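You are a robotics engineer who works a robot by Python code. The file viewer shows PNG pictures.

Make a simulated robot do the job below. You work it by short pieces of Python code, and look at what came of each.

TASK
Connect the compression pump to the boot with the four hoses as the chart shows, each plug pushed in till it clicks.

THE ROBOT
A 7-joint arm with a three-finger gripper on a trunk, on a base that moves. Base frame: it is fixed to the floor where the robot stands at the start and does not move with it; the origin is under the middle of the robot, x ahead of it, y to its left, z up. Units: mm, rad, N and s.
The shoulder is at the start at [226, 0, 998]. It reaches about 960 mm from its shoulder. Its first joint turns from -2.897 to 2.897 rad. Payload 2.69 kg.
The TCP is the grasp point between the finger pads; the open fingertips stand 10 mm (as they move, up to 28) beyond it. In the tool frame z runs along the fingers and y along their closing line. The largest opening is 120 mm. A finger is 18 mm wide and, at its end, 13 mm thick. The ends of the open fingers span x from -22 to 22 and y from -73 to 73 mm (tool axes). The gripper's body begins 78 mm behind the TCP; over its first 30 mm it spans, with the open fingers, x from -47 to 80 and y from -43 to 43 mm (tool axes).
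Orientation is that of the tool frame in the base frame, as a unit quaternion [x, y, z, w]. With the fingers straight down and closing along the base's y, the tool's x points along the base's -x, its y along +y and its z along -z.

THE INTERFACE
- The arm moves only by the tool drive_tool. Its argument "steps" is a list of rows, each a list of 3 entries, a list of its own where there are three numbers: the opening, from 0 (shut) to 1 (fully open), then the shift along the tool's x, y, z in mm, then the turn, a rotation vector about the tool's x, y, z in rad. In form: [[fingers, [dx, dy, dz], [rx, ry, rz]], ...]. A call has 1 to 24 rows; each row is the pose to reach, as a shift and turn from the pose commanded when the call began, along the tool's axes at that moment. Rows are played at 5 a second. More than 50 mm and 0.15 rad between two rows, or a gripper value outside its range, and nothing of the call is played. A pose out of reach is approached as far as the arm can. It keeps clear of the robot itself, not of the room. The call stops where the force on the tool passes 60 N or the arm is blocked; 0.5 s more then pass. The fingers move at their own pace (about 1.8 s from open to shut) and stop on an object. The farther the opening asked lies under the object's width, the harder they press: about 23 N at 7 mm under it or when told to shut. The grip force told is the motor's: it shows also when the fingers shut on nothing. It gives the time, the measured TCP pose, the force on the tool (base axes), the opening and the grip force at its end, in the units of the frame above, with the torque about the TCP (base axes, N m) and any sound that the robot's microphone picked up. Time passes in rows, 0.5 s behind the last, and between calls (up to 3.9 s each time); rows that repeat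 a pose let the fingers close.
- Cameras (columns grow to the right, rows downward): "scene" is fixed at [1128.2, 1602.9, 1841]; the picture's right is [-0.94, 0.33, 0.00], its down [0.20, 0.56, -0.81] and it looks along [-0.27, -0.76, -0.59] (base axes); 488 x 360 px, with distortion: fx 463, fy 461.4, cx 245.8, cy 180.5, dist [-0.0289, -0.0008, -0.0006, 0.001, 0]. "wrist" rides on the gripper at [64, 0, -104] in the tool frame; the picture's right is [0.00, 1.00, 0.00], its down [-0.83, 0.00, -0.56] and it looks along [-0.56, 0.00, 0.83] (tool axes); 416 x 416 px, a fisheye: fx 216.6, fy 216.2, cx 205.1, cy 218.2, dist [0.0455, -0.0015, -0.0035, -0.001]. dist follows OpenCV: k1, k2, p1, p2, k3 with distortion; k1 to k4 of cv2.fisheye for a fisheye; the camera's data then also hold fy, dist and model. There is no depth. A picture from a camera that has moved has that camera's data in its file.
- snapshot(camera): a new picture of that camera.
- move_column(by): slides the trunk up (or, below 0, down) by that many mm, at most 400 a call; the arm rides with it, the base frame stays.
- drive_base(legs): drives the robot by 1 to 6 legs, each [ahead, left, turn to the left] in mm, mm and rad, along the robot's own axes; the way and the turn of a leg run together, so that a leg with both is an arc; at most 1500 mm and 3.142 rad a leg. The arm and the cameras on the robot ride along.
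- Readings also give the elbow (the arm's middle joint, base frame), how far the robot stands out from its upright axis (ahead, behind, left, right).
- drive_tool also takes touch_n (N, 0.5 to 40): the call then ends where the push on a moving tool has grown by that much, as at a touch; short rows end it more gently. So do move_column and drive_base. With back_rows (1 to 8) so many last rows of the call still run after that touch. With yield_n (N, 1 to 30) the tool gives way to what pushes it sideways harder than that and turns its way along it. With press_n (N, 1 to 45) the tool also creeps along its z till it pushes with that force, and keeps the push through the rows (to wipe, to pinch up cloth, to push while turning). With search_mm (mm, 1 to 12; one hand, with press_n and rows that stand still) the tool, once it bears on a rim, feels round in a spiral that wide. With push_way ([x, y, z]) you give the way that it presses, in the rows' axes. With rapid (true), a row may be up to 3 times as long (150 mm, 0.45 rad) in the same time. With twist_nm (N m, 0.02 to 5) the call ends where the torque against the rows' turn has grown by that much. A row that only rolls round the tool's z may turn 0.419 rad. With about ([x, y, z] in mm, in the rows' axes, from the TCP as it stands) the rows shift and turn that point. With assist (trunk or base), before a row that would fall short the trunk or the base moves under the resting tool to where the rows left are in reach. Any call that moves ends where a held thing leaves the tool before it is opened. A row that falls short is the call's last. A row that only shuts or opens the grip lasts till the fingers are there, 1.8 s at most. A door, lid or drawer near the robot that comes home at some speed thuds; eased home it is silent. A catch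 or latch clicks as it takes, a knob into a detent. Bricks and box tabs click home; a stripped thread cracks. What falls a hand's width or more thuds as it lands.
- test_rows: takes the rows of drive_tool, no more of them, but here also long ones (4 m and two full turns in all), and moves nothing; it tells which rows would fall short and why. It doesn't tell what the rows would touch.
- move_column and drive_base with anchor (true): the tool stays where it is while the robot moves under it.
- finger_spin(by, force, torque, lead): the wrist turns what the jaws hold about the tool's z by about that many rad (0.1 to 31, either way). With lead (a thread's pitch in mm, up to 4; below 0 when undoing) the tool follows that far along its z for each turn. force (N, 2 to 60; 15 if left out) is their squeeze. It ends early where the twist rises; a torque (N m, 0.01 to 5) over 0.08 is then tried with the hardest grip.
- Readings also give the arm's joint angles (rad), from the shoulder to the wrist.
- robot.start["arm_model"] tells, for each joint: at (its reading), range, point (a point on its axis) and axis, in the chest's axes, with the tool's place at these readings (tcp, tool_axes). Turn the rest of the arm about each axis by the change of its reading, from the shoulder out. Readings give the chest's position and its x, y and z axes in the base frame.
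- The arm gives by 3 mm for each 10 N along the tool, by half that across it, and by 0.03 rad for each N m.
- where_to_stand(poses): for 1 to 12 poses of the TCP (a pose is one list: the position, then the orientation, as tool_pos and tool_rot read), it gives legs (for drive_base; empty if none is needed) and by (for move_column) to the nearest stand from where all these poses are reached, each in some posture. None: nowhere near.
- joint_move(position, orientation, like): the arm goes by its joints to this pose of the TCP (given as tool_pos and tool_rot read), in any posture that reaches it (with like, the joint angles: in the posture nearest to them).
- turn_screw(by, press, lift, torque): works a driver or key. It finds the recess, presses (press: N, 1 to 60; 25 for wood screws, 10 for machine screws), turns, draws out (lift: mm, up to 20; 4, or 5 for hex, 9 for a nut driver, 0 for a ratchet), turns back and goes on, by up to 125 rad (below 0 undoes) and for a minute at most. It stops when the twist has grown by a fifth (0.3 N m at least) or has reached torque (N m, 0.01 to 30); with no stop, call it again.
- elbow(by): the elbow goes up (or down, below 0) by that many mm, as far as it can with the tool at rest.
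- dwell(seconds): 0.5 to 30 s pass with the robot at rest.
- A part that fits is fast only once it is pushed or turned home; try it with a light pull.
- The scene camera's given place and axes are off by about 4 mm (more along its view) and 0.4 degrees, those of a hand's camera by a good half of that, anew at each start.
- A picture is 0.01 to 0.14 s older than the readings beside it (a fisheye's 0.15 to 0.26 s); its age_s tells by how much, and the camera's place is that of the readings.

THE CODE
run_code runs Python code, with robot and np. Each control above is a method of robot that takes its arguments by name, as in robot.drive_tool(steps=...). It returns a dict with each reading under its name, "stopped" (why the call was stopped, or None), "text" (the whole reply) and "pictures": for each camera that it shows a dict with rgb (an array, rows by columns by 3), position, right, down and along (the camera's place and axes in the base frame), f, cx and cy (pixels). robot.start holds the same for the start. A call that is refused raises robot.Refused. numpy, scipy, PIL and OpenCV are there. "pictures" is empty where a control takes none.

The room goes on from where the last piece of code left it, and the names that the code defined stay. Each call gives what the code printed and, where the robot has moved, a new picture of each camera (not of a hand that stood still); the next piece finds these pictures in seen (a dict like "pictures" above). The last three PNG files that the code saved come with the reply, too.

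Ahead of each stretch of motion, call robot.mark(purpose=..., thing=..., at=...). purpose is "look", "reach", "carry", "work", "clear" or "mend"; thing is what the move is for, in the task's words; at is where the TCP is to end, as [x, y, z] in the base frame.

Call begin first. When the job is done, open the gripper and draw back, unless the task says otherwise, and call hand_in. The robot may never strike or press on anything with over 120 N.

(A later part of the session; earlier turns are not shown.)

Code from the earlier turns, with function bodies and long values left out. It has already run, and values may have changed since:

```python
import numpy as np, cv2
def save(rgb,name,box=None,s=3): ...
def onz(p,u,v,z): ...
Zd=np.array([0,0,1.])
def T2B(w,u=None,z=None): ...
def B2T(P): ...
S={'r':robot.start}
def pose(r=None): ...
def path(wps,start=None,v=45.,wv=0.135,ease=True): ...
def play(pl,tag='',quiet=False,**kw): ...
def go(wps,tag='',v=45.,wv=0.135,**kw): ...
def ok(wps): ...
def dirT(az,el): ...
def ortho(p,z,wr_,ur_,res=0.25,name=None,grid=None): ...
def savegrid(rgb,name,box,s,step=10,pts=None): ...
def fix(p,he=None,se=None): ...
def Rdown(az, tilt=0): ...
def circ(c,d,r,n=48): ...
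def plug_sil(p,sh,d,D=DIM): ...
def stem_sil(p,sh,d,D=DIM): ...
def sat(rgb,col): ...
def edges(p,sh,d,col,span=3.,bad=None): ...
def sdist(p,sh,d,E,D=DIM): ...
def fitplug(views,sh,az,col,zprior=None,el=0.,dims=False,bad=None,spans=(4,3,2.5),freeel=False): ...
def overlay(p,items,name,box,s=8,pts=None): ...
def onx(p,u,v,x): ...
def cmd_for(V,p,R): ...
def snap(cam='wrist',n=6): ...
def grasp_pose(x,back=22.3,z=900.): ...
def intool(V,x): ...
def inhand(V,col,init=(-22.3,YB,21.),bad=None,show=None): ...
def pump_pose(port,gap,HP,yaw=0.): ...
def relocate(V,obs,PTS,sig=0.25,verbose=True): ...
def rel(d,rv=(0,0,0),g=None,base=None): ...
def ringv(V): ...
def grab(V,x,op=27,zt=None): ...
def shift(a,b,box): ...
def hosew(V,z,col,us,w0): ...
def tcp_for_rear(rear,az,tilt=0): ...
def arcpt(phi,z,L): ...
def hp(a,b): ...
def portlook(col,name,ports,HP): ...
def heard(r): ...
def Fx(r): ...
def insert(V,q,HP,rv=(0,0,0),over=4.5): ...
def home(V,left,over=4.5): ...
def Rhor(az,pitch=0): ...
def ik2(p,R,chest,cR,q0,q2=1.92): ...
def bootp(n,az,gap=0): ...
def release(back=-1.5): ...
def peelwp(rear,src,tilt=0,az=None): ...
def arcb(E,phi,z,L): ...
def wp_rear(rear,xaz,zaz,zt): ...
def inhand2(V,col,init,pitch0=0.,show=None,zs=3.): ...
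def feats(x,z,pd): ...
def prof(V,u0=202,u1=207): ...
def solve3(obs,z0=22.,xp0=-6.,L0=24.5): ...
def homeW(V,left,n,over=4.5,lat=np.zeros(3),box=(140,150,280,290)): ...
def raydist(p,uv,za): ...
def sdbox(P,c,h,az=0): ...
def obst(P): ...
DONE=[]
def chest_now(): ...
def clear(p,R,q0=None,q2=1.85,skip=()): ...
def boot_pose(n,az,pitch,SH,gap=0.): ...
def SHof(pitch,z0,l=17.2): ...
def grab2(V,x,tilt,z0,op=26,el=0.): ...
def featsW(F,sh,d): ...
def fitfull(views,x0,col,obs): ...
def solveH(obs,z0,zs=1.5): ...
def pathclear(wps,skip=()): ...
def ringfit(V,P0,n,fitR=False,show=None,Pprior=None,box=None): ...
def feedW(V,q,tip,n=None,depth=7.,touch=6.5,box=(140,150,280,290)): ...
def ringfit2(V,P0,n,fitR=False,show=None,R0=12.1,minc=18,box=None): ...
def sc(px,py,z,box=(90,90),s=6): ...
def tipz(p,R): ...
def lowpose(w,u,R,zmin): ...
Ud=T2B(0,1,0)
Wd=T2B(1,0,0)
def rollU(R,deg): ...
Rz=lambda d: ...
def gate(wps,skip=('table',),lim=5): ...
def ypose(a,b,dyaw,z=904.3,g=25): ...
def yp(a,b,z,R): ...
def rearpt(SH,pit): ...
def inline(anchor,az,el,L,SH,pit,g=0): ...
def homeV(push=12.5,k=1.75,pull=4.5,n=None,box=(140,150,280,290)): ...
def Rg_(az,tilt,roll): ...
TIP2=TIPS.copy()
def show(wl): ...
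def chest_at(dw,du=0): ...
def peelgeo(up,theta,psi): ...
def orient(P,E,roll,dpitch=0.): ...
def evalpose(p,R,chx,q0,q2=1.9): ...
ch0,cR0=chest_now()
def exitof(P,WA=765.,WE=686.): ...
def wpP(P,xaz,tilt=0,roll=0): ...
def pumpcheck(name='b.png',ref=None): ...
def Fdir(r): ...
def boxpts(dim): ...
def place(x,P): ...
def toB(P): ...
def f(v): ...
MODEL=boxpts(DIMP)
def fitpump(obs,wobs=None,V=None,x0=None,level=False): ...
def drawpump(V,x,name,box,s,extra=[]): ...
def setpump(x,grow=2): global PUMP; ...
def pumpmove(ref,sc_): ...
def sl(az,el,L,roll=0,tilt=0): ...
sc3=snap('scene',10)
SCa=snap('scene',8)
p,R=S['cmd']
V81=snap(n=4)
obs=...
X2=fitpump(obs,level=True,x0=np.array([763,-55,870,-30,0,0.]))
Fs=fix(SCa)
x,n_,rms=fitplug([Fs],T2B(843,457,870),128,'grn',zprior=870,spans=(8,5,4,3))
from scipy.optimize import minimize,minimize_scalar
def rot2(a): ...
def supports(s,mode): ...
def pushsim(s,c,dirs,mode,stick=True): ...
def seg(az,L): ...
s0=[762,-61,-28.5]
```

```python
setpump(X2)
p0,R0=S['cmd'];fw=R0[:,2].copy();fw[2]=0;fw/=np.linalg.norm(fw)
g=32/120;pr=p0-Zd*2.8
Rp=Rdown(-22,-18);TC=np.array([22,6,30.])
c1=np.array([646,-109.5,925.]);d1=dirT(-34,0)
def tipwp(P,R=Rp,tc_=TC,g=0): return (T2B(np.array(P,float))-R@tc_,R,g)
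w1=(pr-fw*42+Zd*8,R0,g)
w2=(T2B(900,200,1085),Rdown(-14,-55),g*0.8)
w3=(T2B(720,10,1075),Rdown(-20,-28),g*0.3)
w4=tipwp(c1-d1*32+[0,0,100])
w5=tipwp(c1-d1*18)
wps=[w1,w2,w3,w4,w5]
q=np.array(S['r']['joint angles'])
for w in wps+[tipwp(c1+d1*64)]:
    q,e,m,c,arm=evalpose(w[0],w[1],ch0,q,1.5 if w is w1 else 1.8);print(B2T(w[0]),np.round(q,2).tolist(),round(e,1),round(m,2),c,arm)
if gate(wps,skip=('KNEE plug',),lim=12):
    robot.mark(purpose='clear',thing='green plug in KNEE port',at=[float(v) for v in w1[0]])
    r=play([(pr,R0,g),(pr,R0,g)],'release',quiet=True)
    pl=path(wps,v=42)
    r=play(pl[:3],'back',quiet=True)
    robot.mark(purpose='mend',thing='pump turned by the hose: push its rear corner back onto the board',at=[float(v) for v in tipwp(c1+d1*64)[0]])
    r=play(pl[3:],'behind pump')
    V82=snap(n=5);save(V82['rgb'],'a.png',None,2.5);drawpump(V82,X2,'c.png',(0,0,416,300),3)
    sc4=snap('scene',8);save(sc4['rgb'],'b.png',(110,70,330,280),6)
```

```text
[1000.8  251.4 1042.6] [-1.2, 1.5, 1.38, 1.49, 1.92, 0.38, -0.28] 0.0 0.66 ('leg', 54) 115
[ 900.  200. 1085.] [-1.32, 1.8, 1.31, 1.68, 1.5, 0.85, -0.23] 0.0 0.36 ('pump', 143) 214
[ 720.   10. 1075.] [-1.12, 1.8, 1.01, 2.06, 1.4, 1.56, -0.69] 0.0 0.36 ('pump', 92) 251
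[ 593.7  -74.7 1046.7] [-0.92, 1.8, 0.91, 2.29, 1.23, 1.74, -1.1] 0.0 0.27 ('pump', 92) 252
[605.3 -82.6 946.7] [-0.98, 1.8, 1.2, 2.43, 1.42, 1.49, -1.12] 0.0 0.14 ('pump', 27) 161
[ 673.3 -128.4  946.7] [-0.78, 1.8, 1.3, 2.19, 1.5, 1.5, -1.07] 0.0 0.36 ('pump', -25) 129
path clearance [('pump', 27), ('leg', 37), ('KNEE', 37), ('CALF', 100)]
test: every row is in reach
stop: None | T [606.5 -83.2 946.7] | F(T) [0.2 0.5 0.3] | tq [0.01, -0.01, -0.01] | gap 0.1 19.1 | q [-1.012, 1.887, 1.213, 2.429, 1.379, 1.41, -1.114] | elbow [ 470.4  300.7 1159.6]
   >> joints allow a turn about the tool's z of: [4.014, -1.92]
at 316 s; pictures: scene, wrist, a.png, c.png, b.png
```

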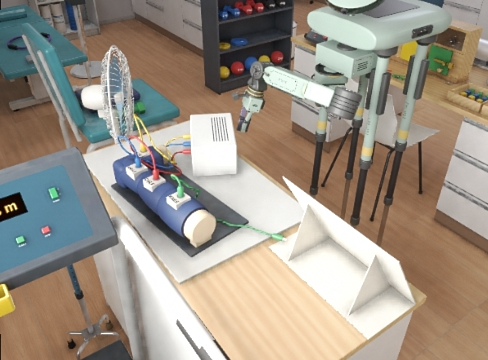

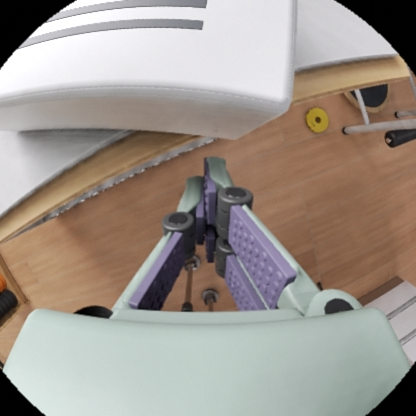

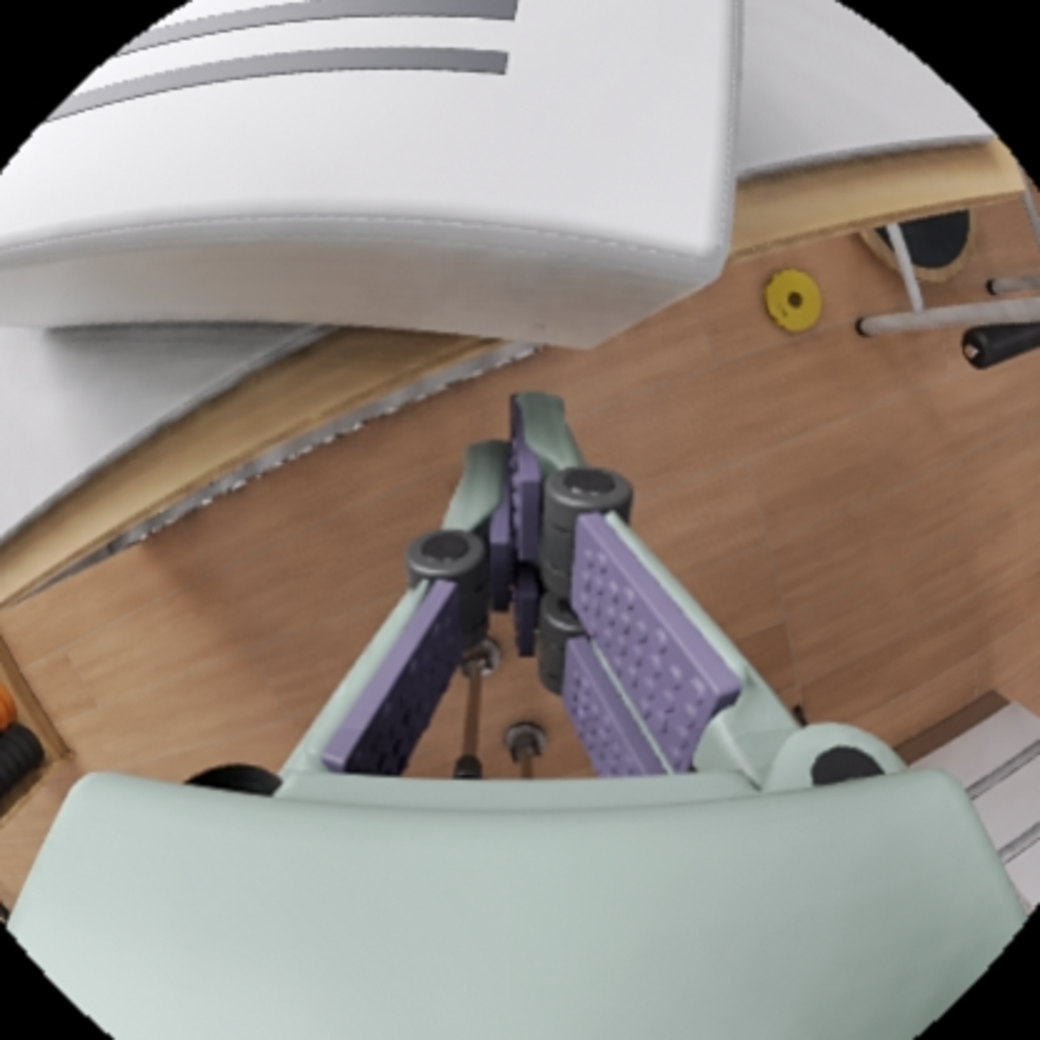

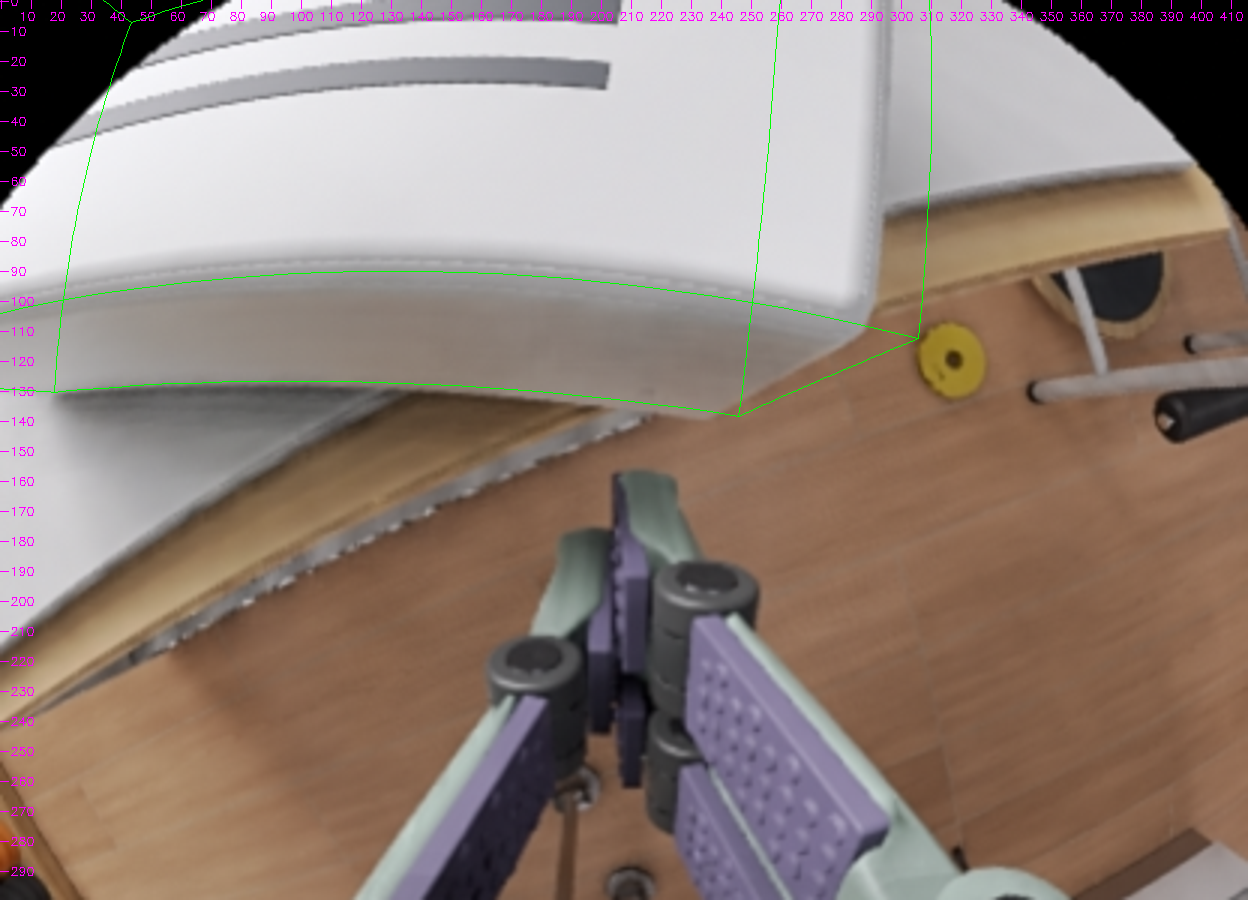

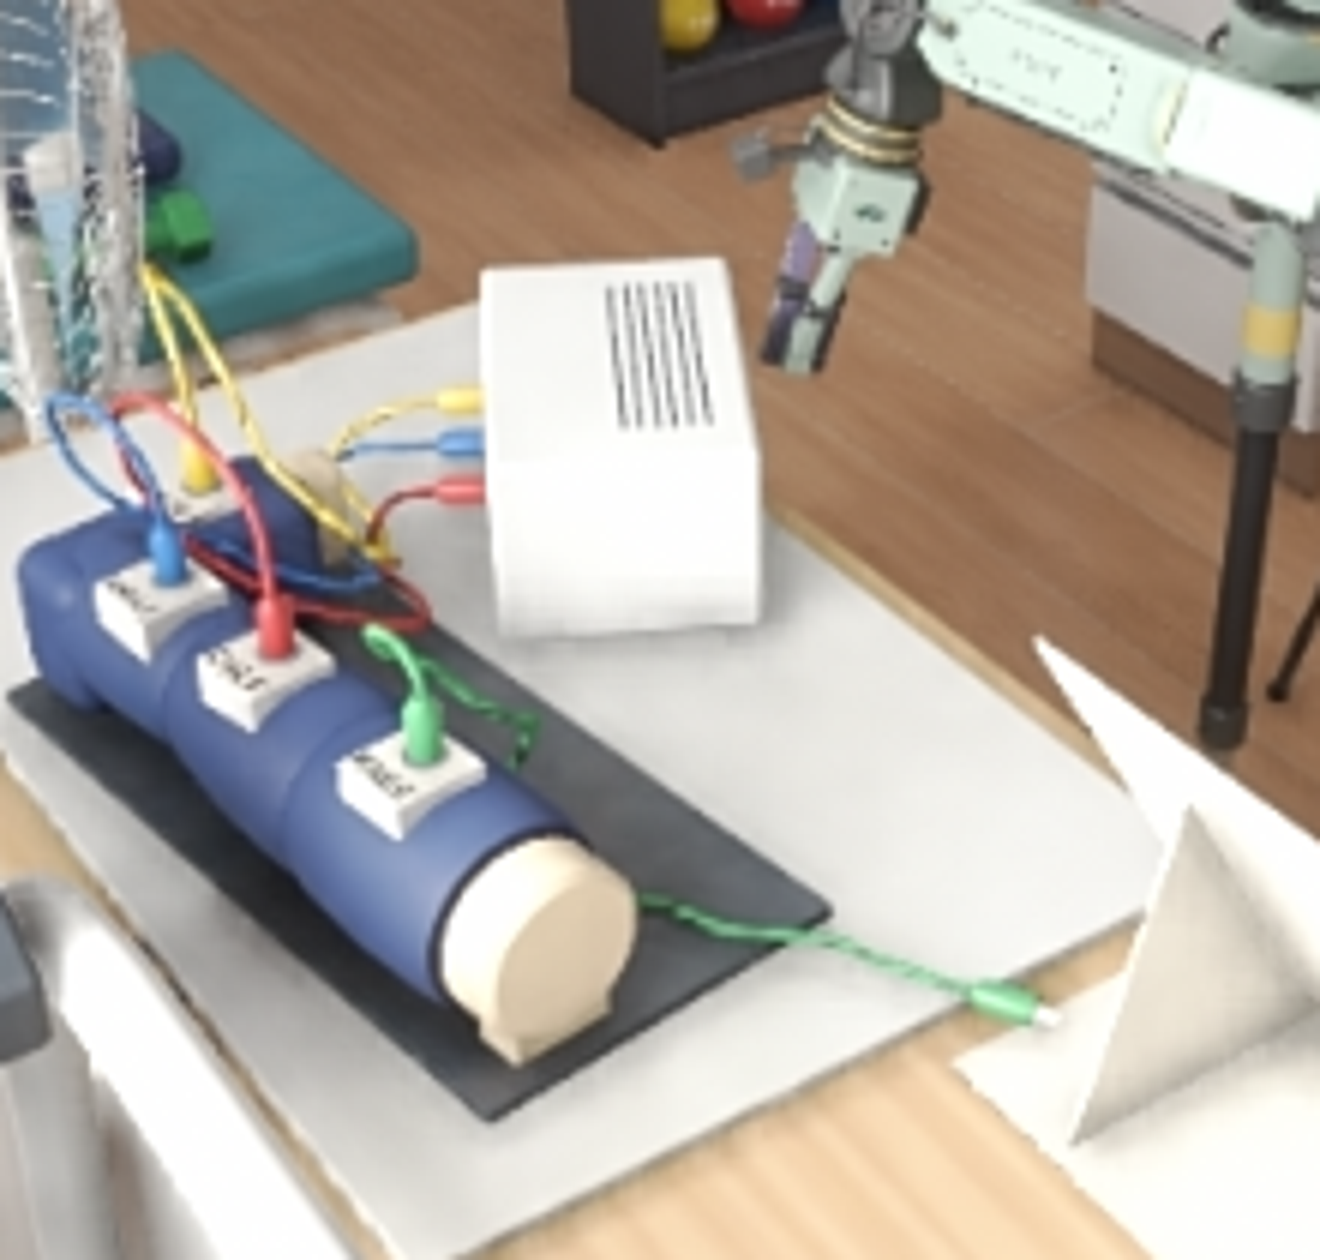

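```python
import inspect
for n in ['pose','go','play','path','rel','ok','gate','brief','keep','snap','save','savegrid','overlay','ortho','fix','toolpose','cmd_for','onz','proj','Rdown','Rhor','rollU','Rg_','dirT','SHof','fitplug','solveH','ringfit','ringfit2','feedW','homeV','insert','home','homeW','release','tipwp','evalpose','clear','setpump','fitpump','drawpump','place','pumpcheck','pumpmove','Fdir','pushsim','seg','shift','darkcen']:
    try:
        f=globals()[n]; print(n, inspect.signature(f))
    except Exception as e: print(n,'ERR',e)
print('TIP2',TIP2, 'X2',X2)
print('c1',c1,'d1',d1)
p,R=pose(); print(B2T(p),R)
a=robot.snapshot(camera='scene'); b=robot.snapshot(camera='wrist')
from PIL import Image
Image.fromarray(a['pictures']['scene']['rgb']).resize((1464,1080),Image.LANCZOS).save('s.png')
Image.fromarray(b['pictures']['wrist']['rgb']).resize((1040,1040),Image.LANCZOS).save('w.png')
```

```text
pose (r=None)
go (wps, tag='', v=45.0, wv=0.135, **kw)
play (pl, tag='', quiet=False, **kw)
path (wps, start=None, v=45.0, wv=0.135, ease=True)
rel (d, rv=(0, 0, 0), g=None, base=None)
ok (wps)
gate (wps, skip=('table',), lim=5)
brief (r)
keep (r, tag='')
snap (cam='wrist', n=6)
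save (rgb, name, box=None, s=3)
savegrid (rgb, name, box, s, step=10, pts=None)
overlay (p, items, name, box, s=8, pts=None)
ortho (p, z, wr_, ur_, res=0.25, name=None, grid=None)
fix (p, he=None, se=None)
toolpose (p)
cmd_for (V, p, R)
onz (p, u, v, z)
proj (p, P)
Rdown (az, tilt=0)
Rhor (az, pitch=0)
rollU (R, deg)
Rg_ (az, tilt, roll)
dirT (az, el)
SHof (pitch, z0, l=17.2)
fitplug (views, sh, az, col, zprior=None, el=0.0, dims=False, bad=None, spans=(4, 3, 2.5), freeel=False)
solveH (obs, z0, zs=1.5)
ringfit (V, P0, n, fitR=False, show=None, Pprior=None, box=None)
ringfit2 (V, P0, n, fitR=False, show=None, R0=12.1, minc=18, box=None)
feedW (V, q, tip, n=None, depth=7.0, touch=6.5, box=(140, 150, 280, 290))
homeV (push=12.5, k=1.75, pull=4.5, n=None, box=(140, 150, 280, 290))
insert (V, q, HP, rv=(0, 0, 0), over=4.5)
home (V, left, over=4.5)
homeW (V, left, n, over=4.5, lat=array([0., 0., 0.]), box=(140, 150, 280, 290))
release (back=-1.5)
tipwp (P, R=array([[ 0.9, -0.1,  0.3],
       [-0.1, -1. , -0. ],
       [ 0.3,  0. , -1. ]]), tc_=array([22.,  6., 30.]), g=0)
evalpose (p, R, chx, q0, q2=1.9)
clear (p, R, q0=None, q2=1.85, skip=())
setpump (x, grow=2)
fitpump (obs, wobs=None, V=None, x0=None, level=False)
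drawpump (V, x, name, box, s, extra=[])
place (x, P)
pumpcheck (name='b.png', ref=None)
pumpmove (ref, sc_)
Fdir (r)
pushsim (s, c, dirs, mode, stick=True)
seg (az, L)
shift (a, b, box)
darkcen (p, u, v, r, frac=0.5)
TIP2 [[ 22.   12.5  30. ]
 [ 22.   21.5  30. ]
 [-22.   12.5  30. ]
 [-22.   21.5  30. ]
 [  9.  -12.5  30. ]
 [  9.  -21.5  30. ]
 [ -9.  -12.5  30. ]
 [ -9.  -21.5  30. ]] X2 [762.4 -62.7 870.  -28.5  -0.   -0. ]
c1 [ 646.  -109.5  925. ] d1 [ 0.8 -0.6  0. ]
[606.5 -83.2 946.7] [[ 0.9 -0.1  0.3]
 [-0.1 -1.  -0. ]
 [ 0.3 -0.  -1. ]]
at 316 s; pictures: s.png, w.png
```

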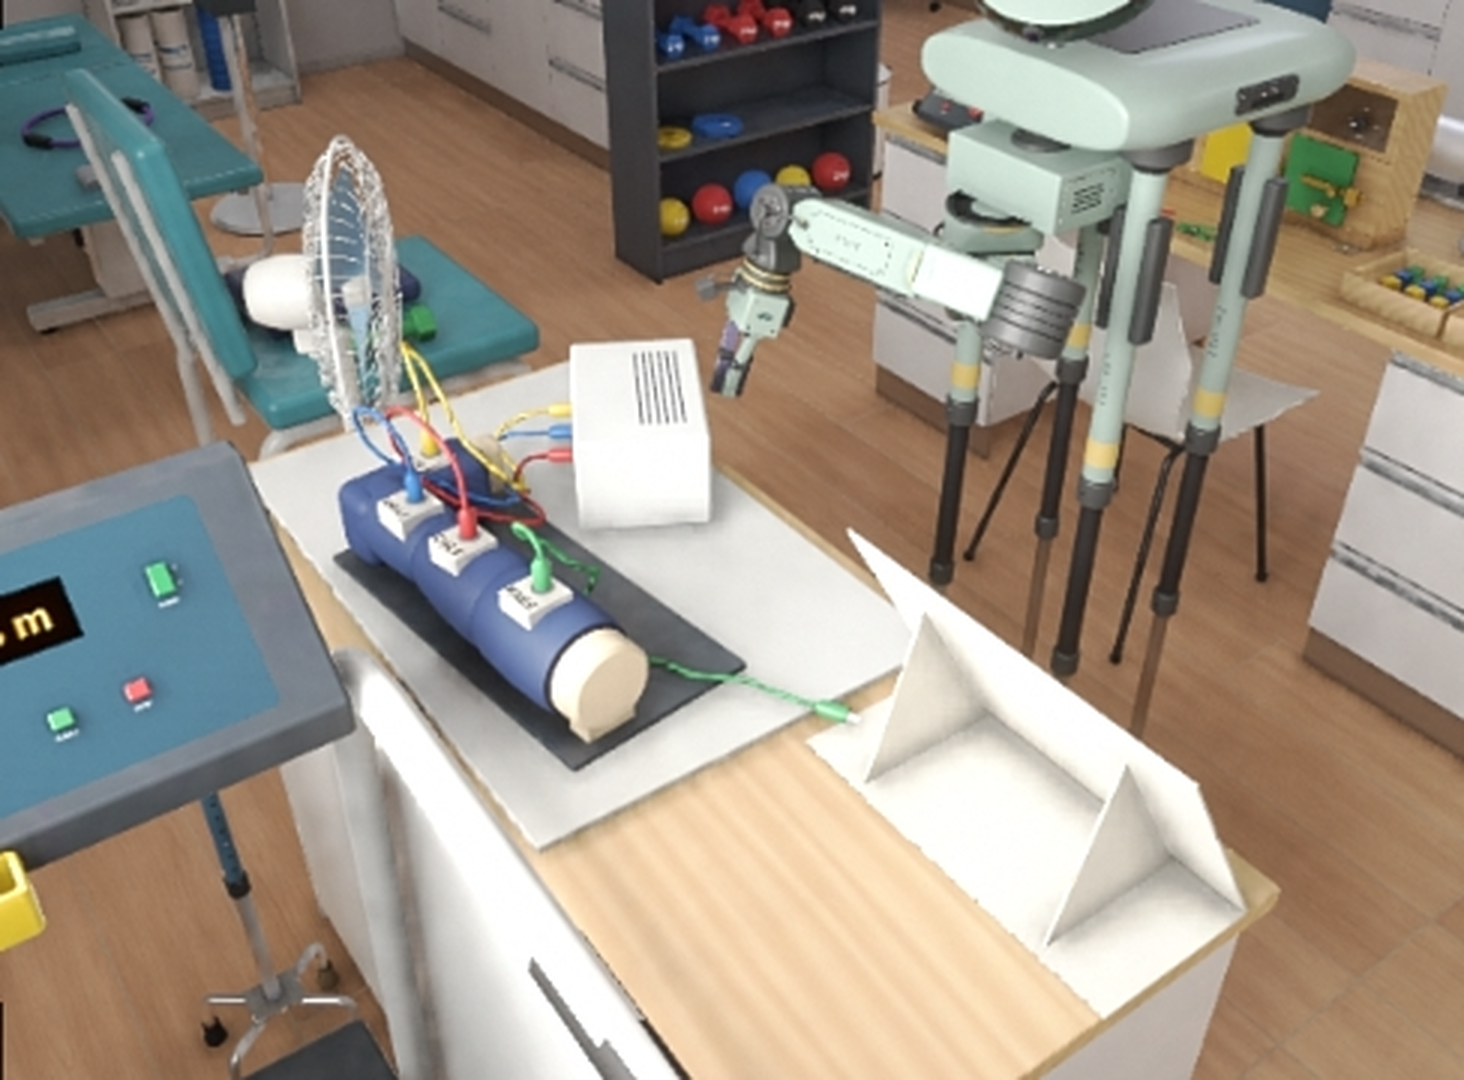

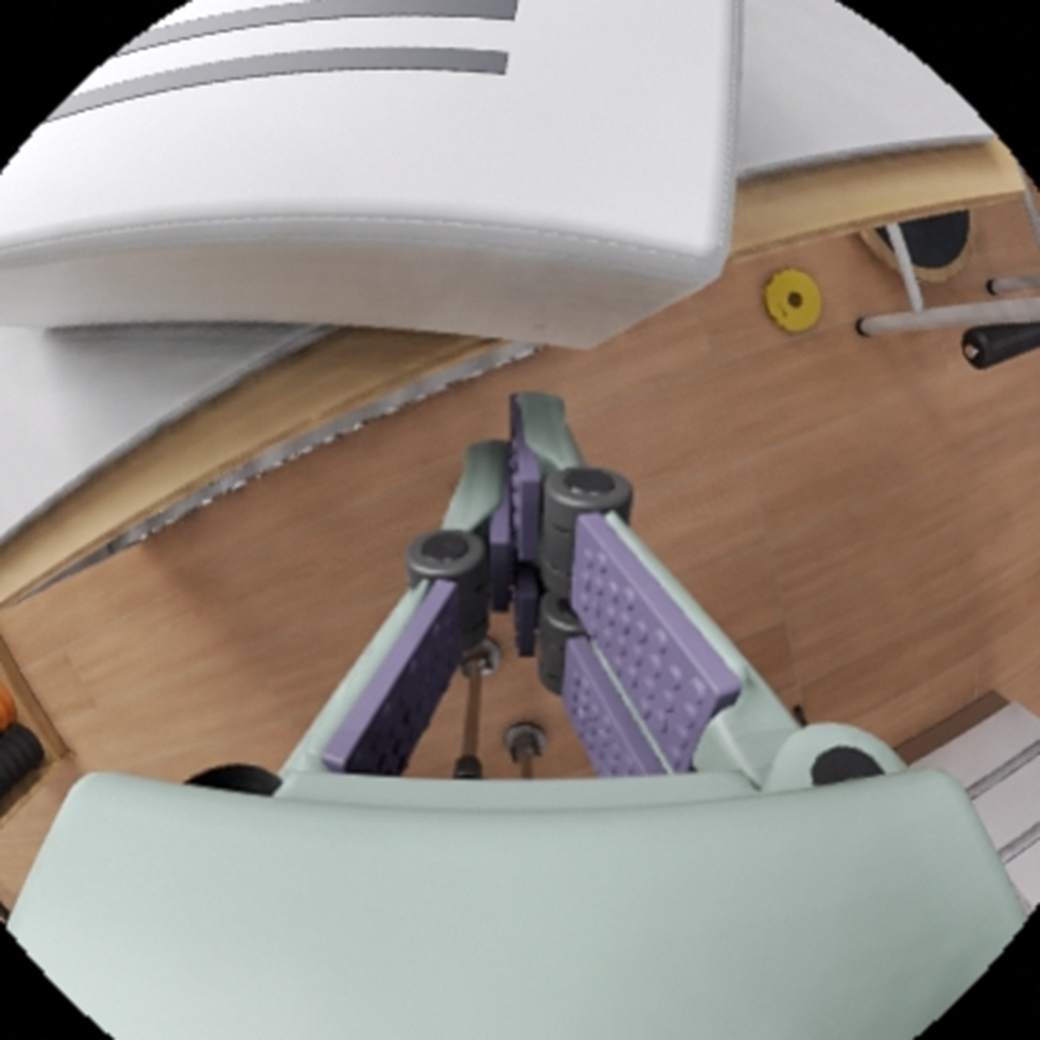

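```python
np.set_printoptions(precision=3,suppress=True)
print(tipwp(c1))
print(Rp, Wd,Ud,Zd)
print(S['cmd'])
```

```text
(array([622.038,  79.756, 946.733]), array([[ 0.945, -0.108,  0.307],
       [-0.103, -0.994, -0.033],
       [ 0.309,  0.   , -0.951]]), 0)
[[ 0.945 -0.108  0.307]
 [-0.103 -0.994 -0.033]
 [ 0.309  0.    -0.951]] [0.962 0.272 0.   ] [-0.272  0.962  0.   ] [0. 0. 1.]
(array([604.939,  85.378, 946.733]), array([[ 0.945, -0.108,  0.307],
       [-0.103, -0.994, -0.033],
       [ 0.309,  0.   , -0.951]]))
at 316 s; pictures: none, as the robot has not moved
```

```python
c1b=c1+6*np.array([0.477,0.879,0])
wps=[tipwp(c1b-d1*3),tipwp(c1b+d1*60)]
robot.mark(purpose='mend',thing='pump',at=wps[-1][0].round().tolist())
if ok(wps):
    r=go(wps,'push1',v=5.0,touch_n=22)
    Fdir(r)
    sc5=pumpcheck('b.png',sc4)
    V83=snap('wrist',4); save(V83['rgb'],'w.png',None,2)
```

```text
test: every row is in reach
stop: None | T [ 670.311 -120.152  948.1  ] | F(T) [-9.099  2.367  1.5  ] | tq [0.0, 0.12, 0.0] | gap 0.1 18.9 | q [-0.831, 1.909, 1.333, 2.204, 1.426, 1.396, -1.052] | elbow [ 511.71   254.798 1166.7  ]
   >> joints allow a turn about the tool's z of: [4.014, -1.92]
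|F| 9.5 toward az 165 el 9
port4 [0.0, 0.118] vents [0.078, 10.009] band [-0.008, 0.001] right edge [0.006, 0.13] green+ [0.0, 0.021]
at 320 s; pictures: scene, wrist, b.png, w.png
```

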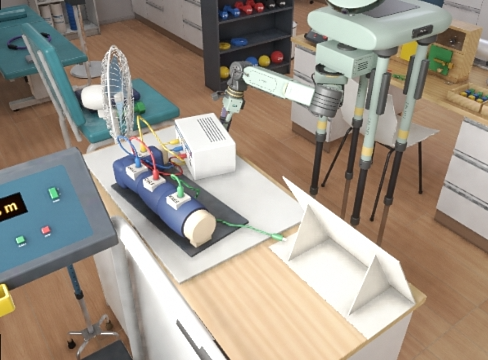

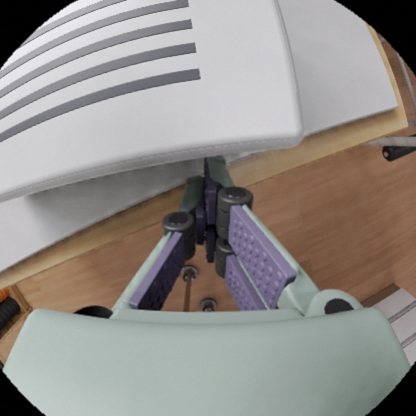

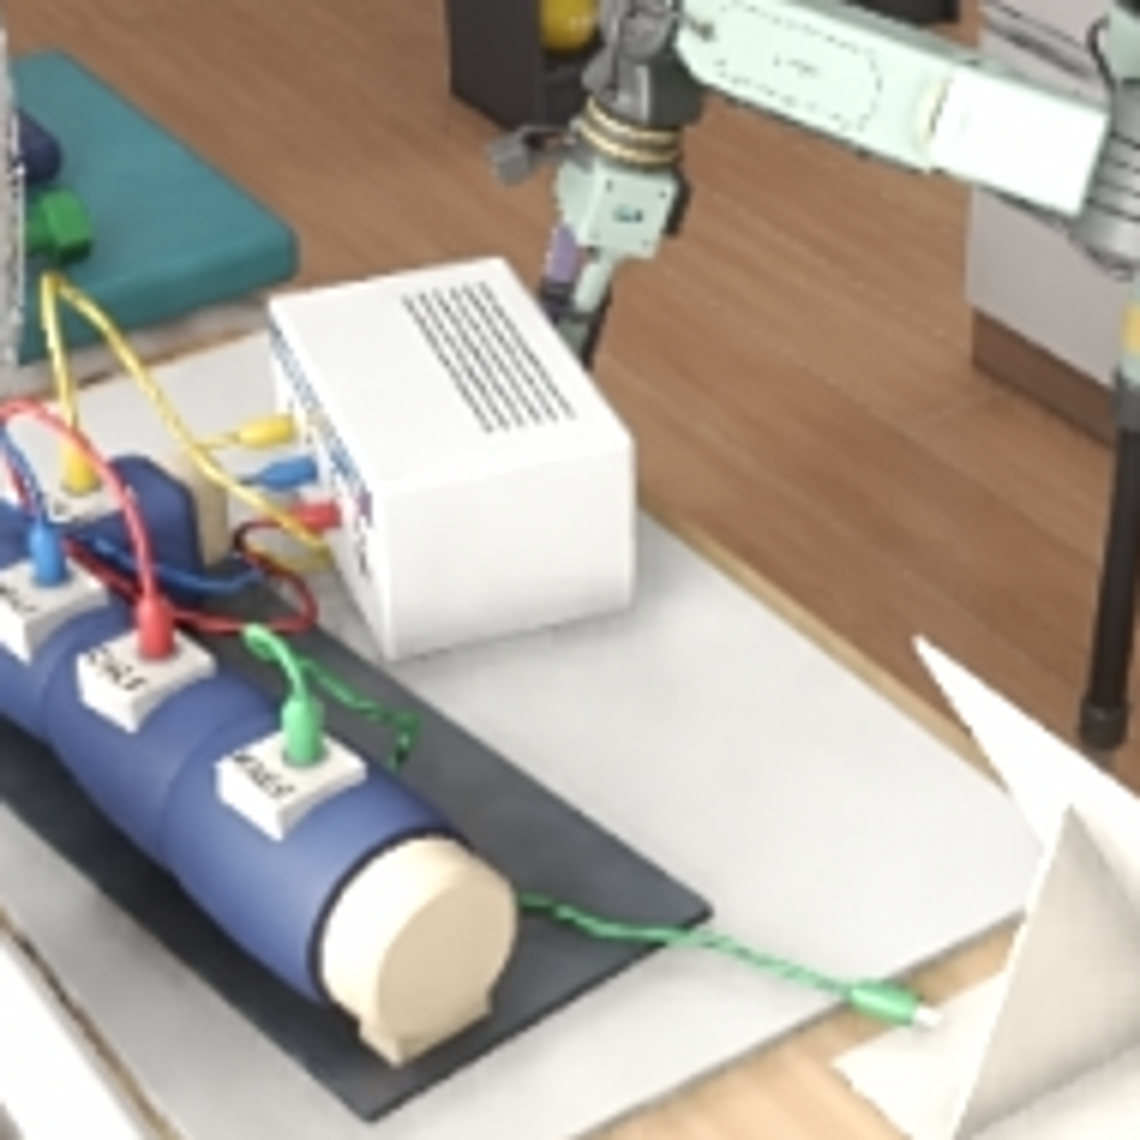

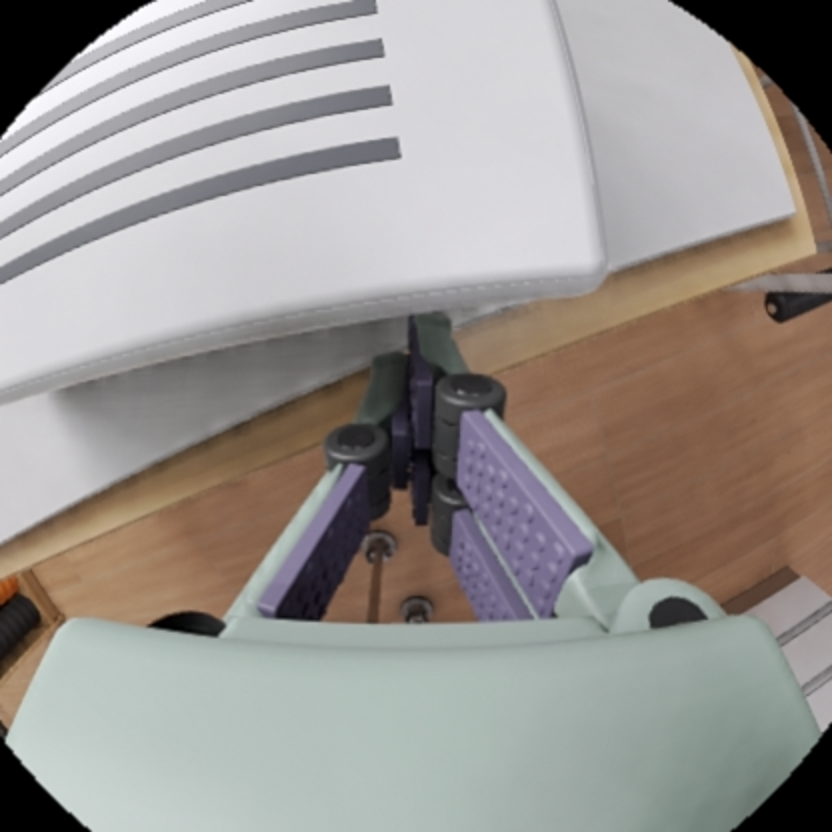

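```python
print(MODEL)
savegrid(sc5['rgb'],'a.png',(165,105,245,190),14,step=5)
```

```text
{'tFL': (np.float64(79.4115553122588), np.float64(-123.70937301646046), np.float64(119.47678562110355)), 'tBL': (np.float64(-79.4115553122588), np.float64(-123.70937301646046), np.float64(119.47678562110355)), 'tBR': (np.float64(-79.4115553122588), np.float64(123.70937301646046), np.float64(119.47678562110355)), 'tFR': (np.float64(79.4115553122588), np.float64(123.70937301646046), np.float64(119.47678562110355)), 'bFR': (np.float64(79.4115553122588), np.float64(123.70937301646046), 0), 'bBR': (np.float64(-79.4115553122588), np.float64(123.70937301646046), 0), 'bFL': (np.float64(79.4115553122588), np.float64(-123.70937301646046), 0), 'bBL': (np.float64(-79.4115553122588), np.float64(-123.70937301646046), 0), 'v1': (np.float64(-6.75472112710793), np.float64(-99.58039613426308), np.float64(119.47678562110343)), 'v2': (np.float64(1.4363760466841515), np.float64(85.54797195725733), np.float64(119.47678562110355)), 'v3': (np.float64(-61.01052005370178), np.float64(-100.57478153592783), np.float64(119.47678562110355)), 'v4': (np.float64(-54.353726456444754), np.float64(80.47949997412161), np.float64(119.47678562110355))}
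at 320 s; pictures: a.png
```

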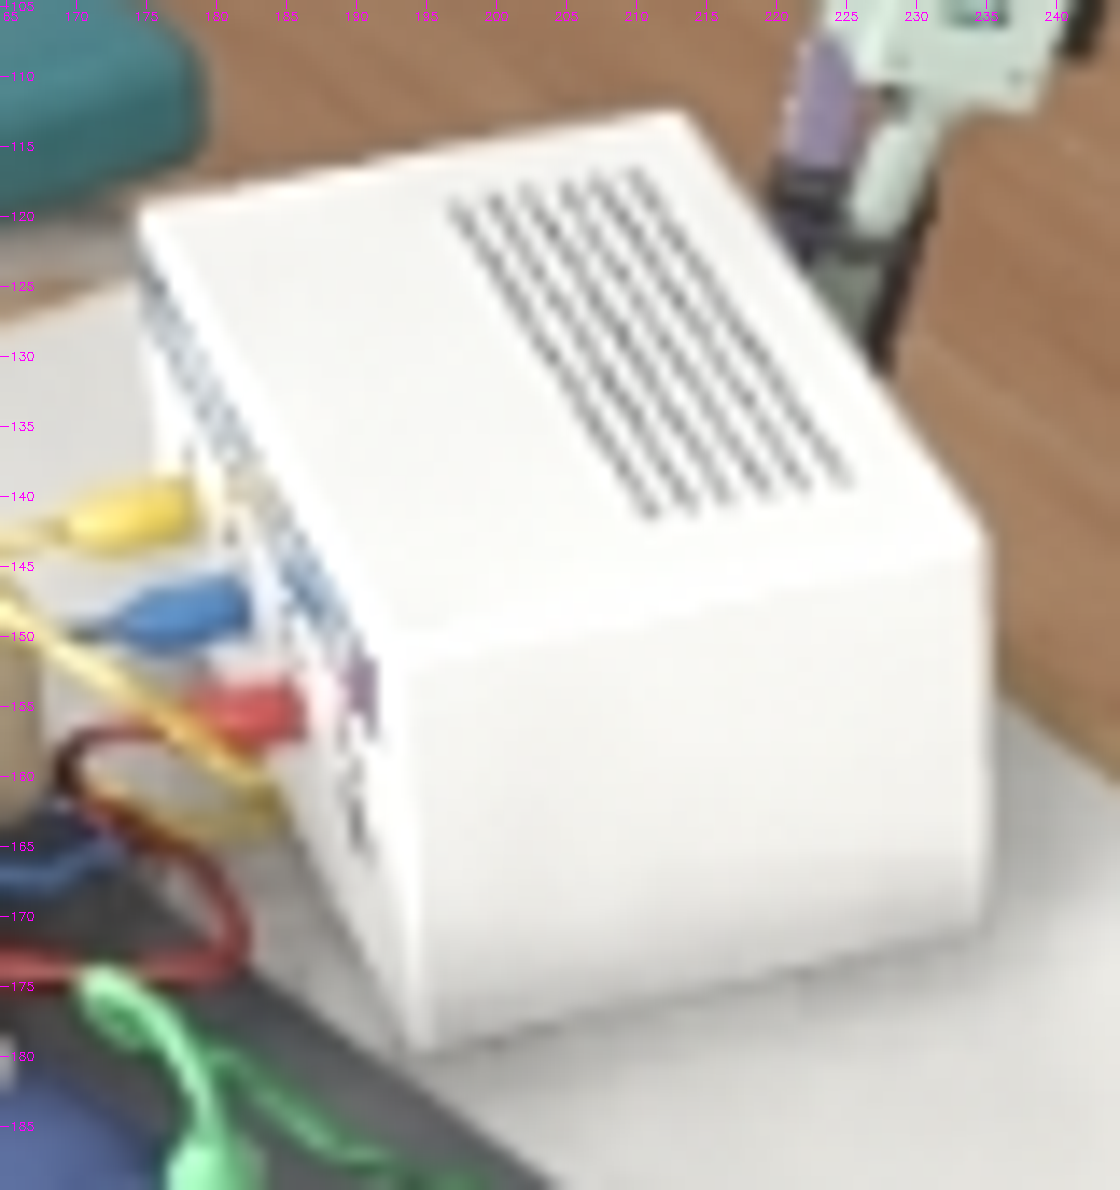

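```python
obs={'tFL':(174.4,119.4),'tBL':(213.2,112.4),'tBR':(235.4,143.0),'bBR':(234.8,171.0),'bFR':(194.3,179.8),'tFR':(193.0,151.0)}
X3=fitpump(obs,x0=np.array([800,-72,870,-13,0,0.]),level=True)
X3b=fitpump(obs,x0=np.array([800,-72,870,-13,0,0.]),level=False)
setpump(X3)
drawpump(sc5,X3,'a.png',(165,105,245,190),12)
drawpump(V83,X3,'w.png',(0,0,416,416),2)
```

```text
pump [791.4, -70.3, 870.0, -13.7, -0.0, -0.0] res 2.4
   bFL [ 839.3 -209.3  870. ]
   bFR [897.8  31.1 870. ]
   bBR [743.5  68.7 870. ]
   bBL [ 685.  -171.7  870. ]
   centre [791.4 -70.3 929.7]
pump [792.4, -73.1, 869.0, -13.1, -1.2, -0.7] res 1.3
   bFL [ 841.7 -211.6  871.7]
   bFR [897.8  29.4 870. ]
   bBR [743.1  65.3 866.3]
   bBL [ 687.1 -175.6  868. ]
   centre [791.2 -72.4 928.7]
at 320 s; pictures: a.png, w.png
```

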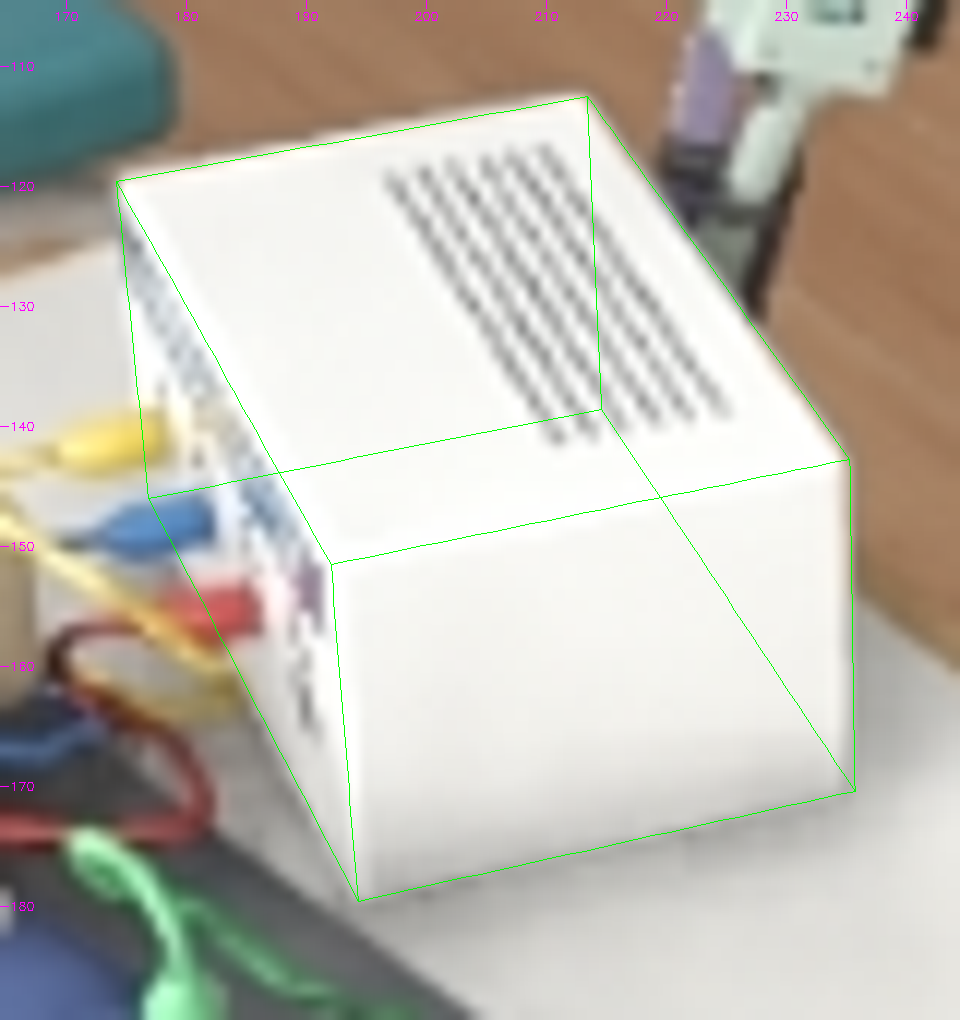

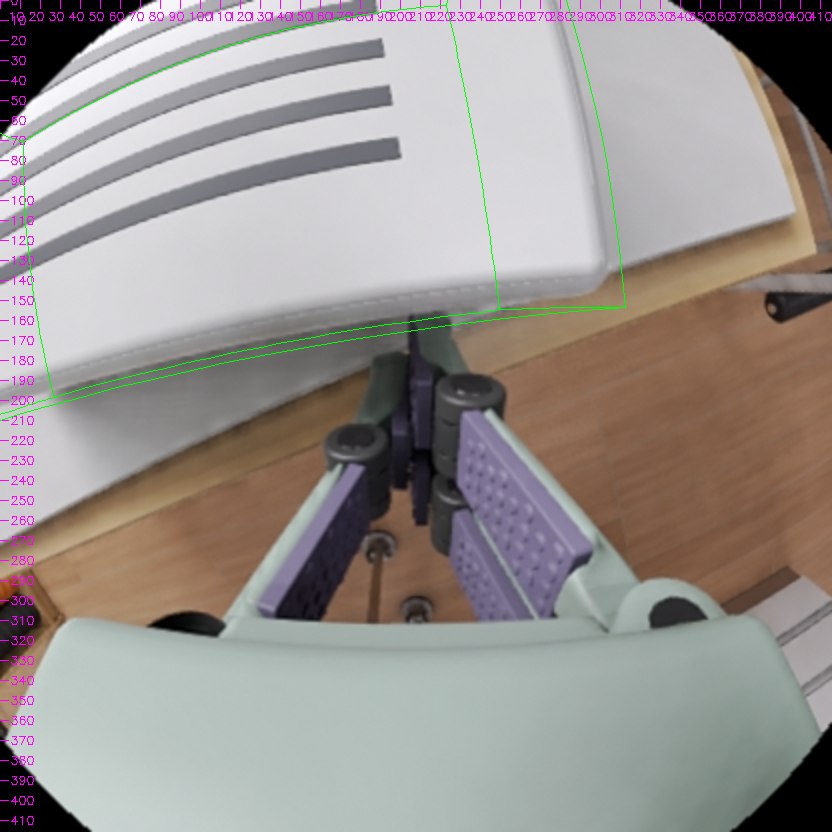

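```python
sc5=snap('scene',10)
ortho(fix(sc5),873,(680,1060),(-120,500),res=0.5,name='a.png',grid=40)
save(sc5['rgb'],'b.png',(110,110,310,260),7)
```

```text
at 320 s; pictures: a.png, b.png
```

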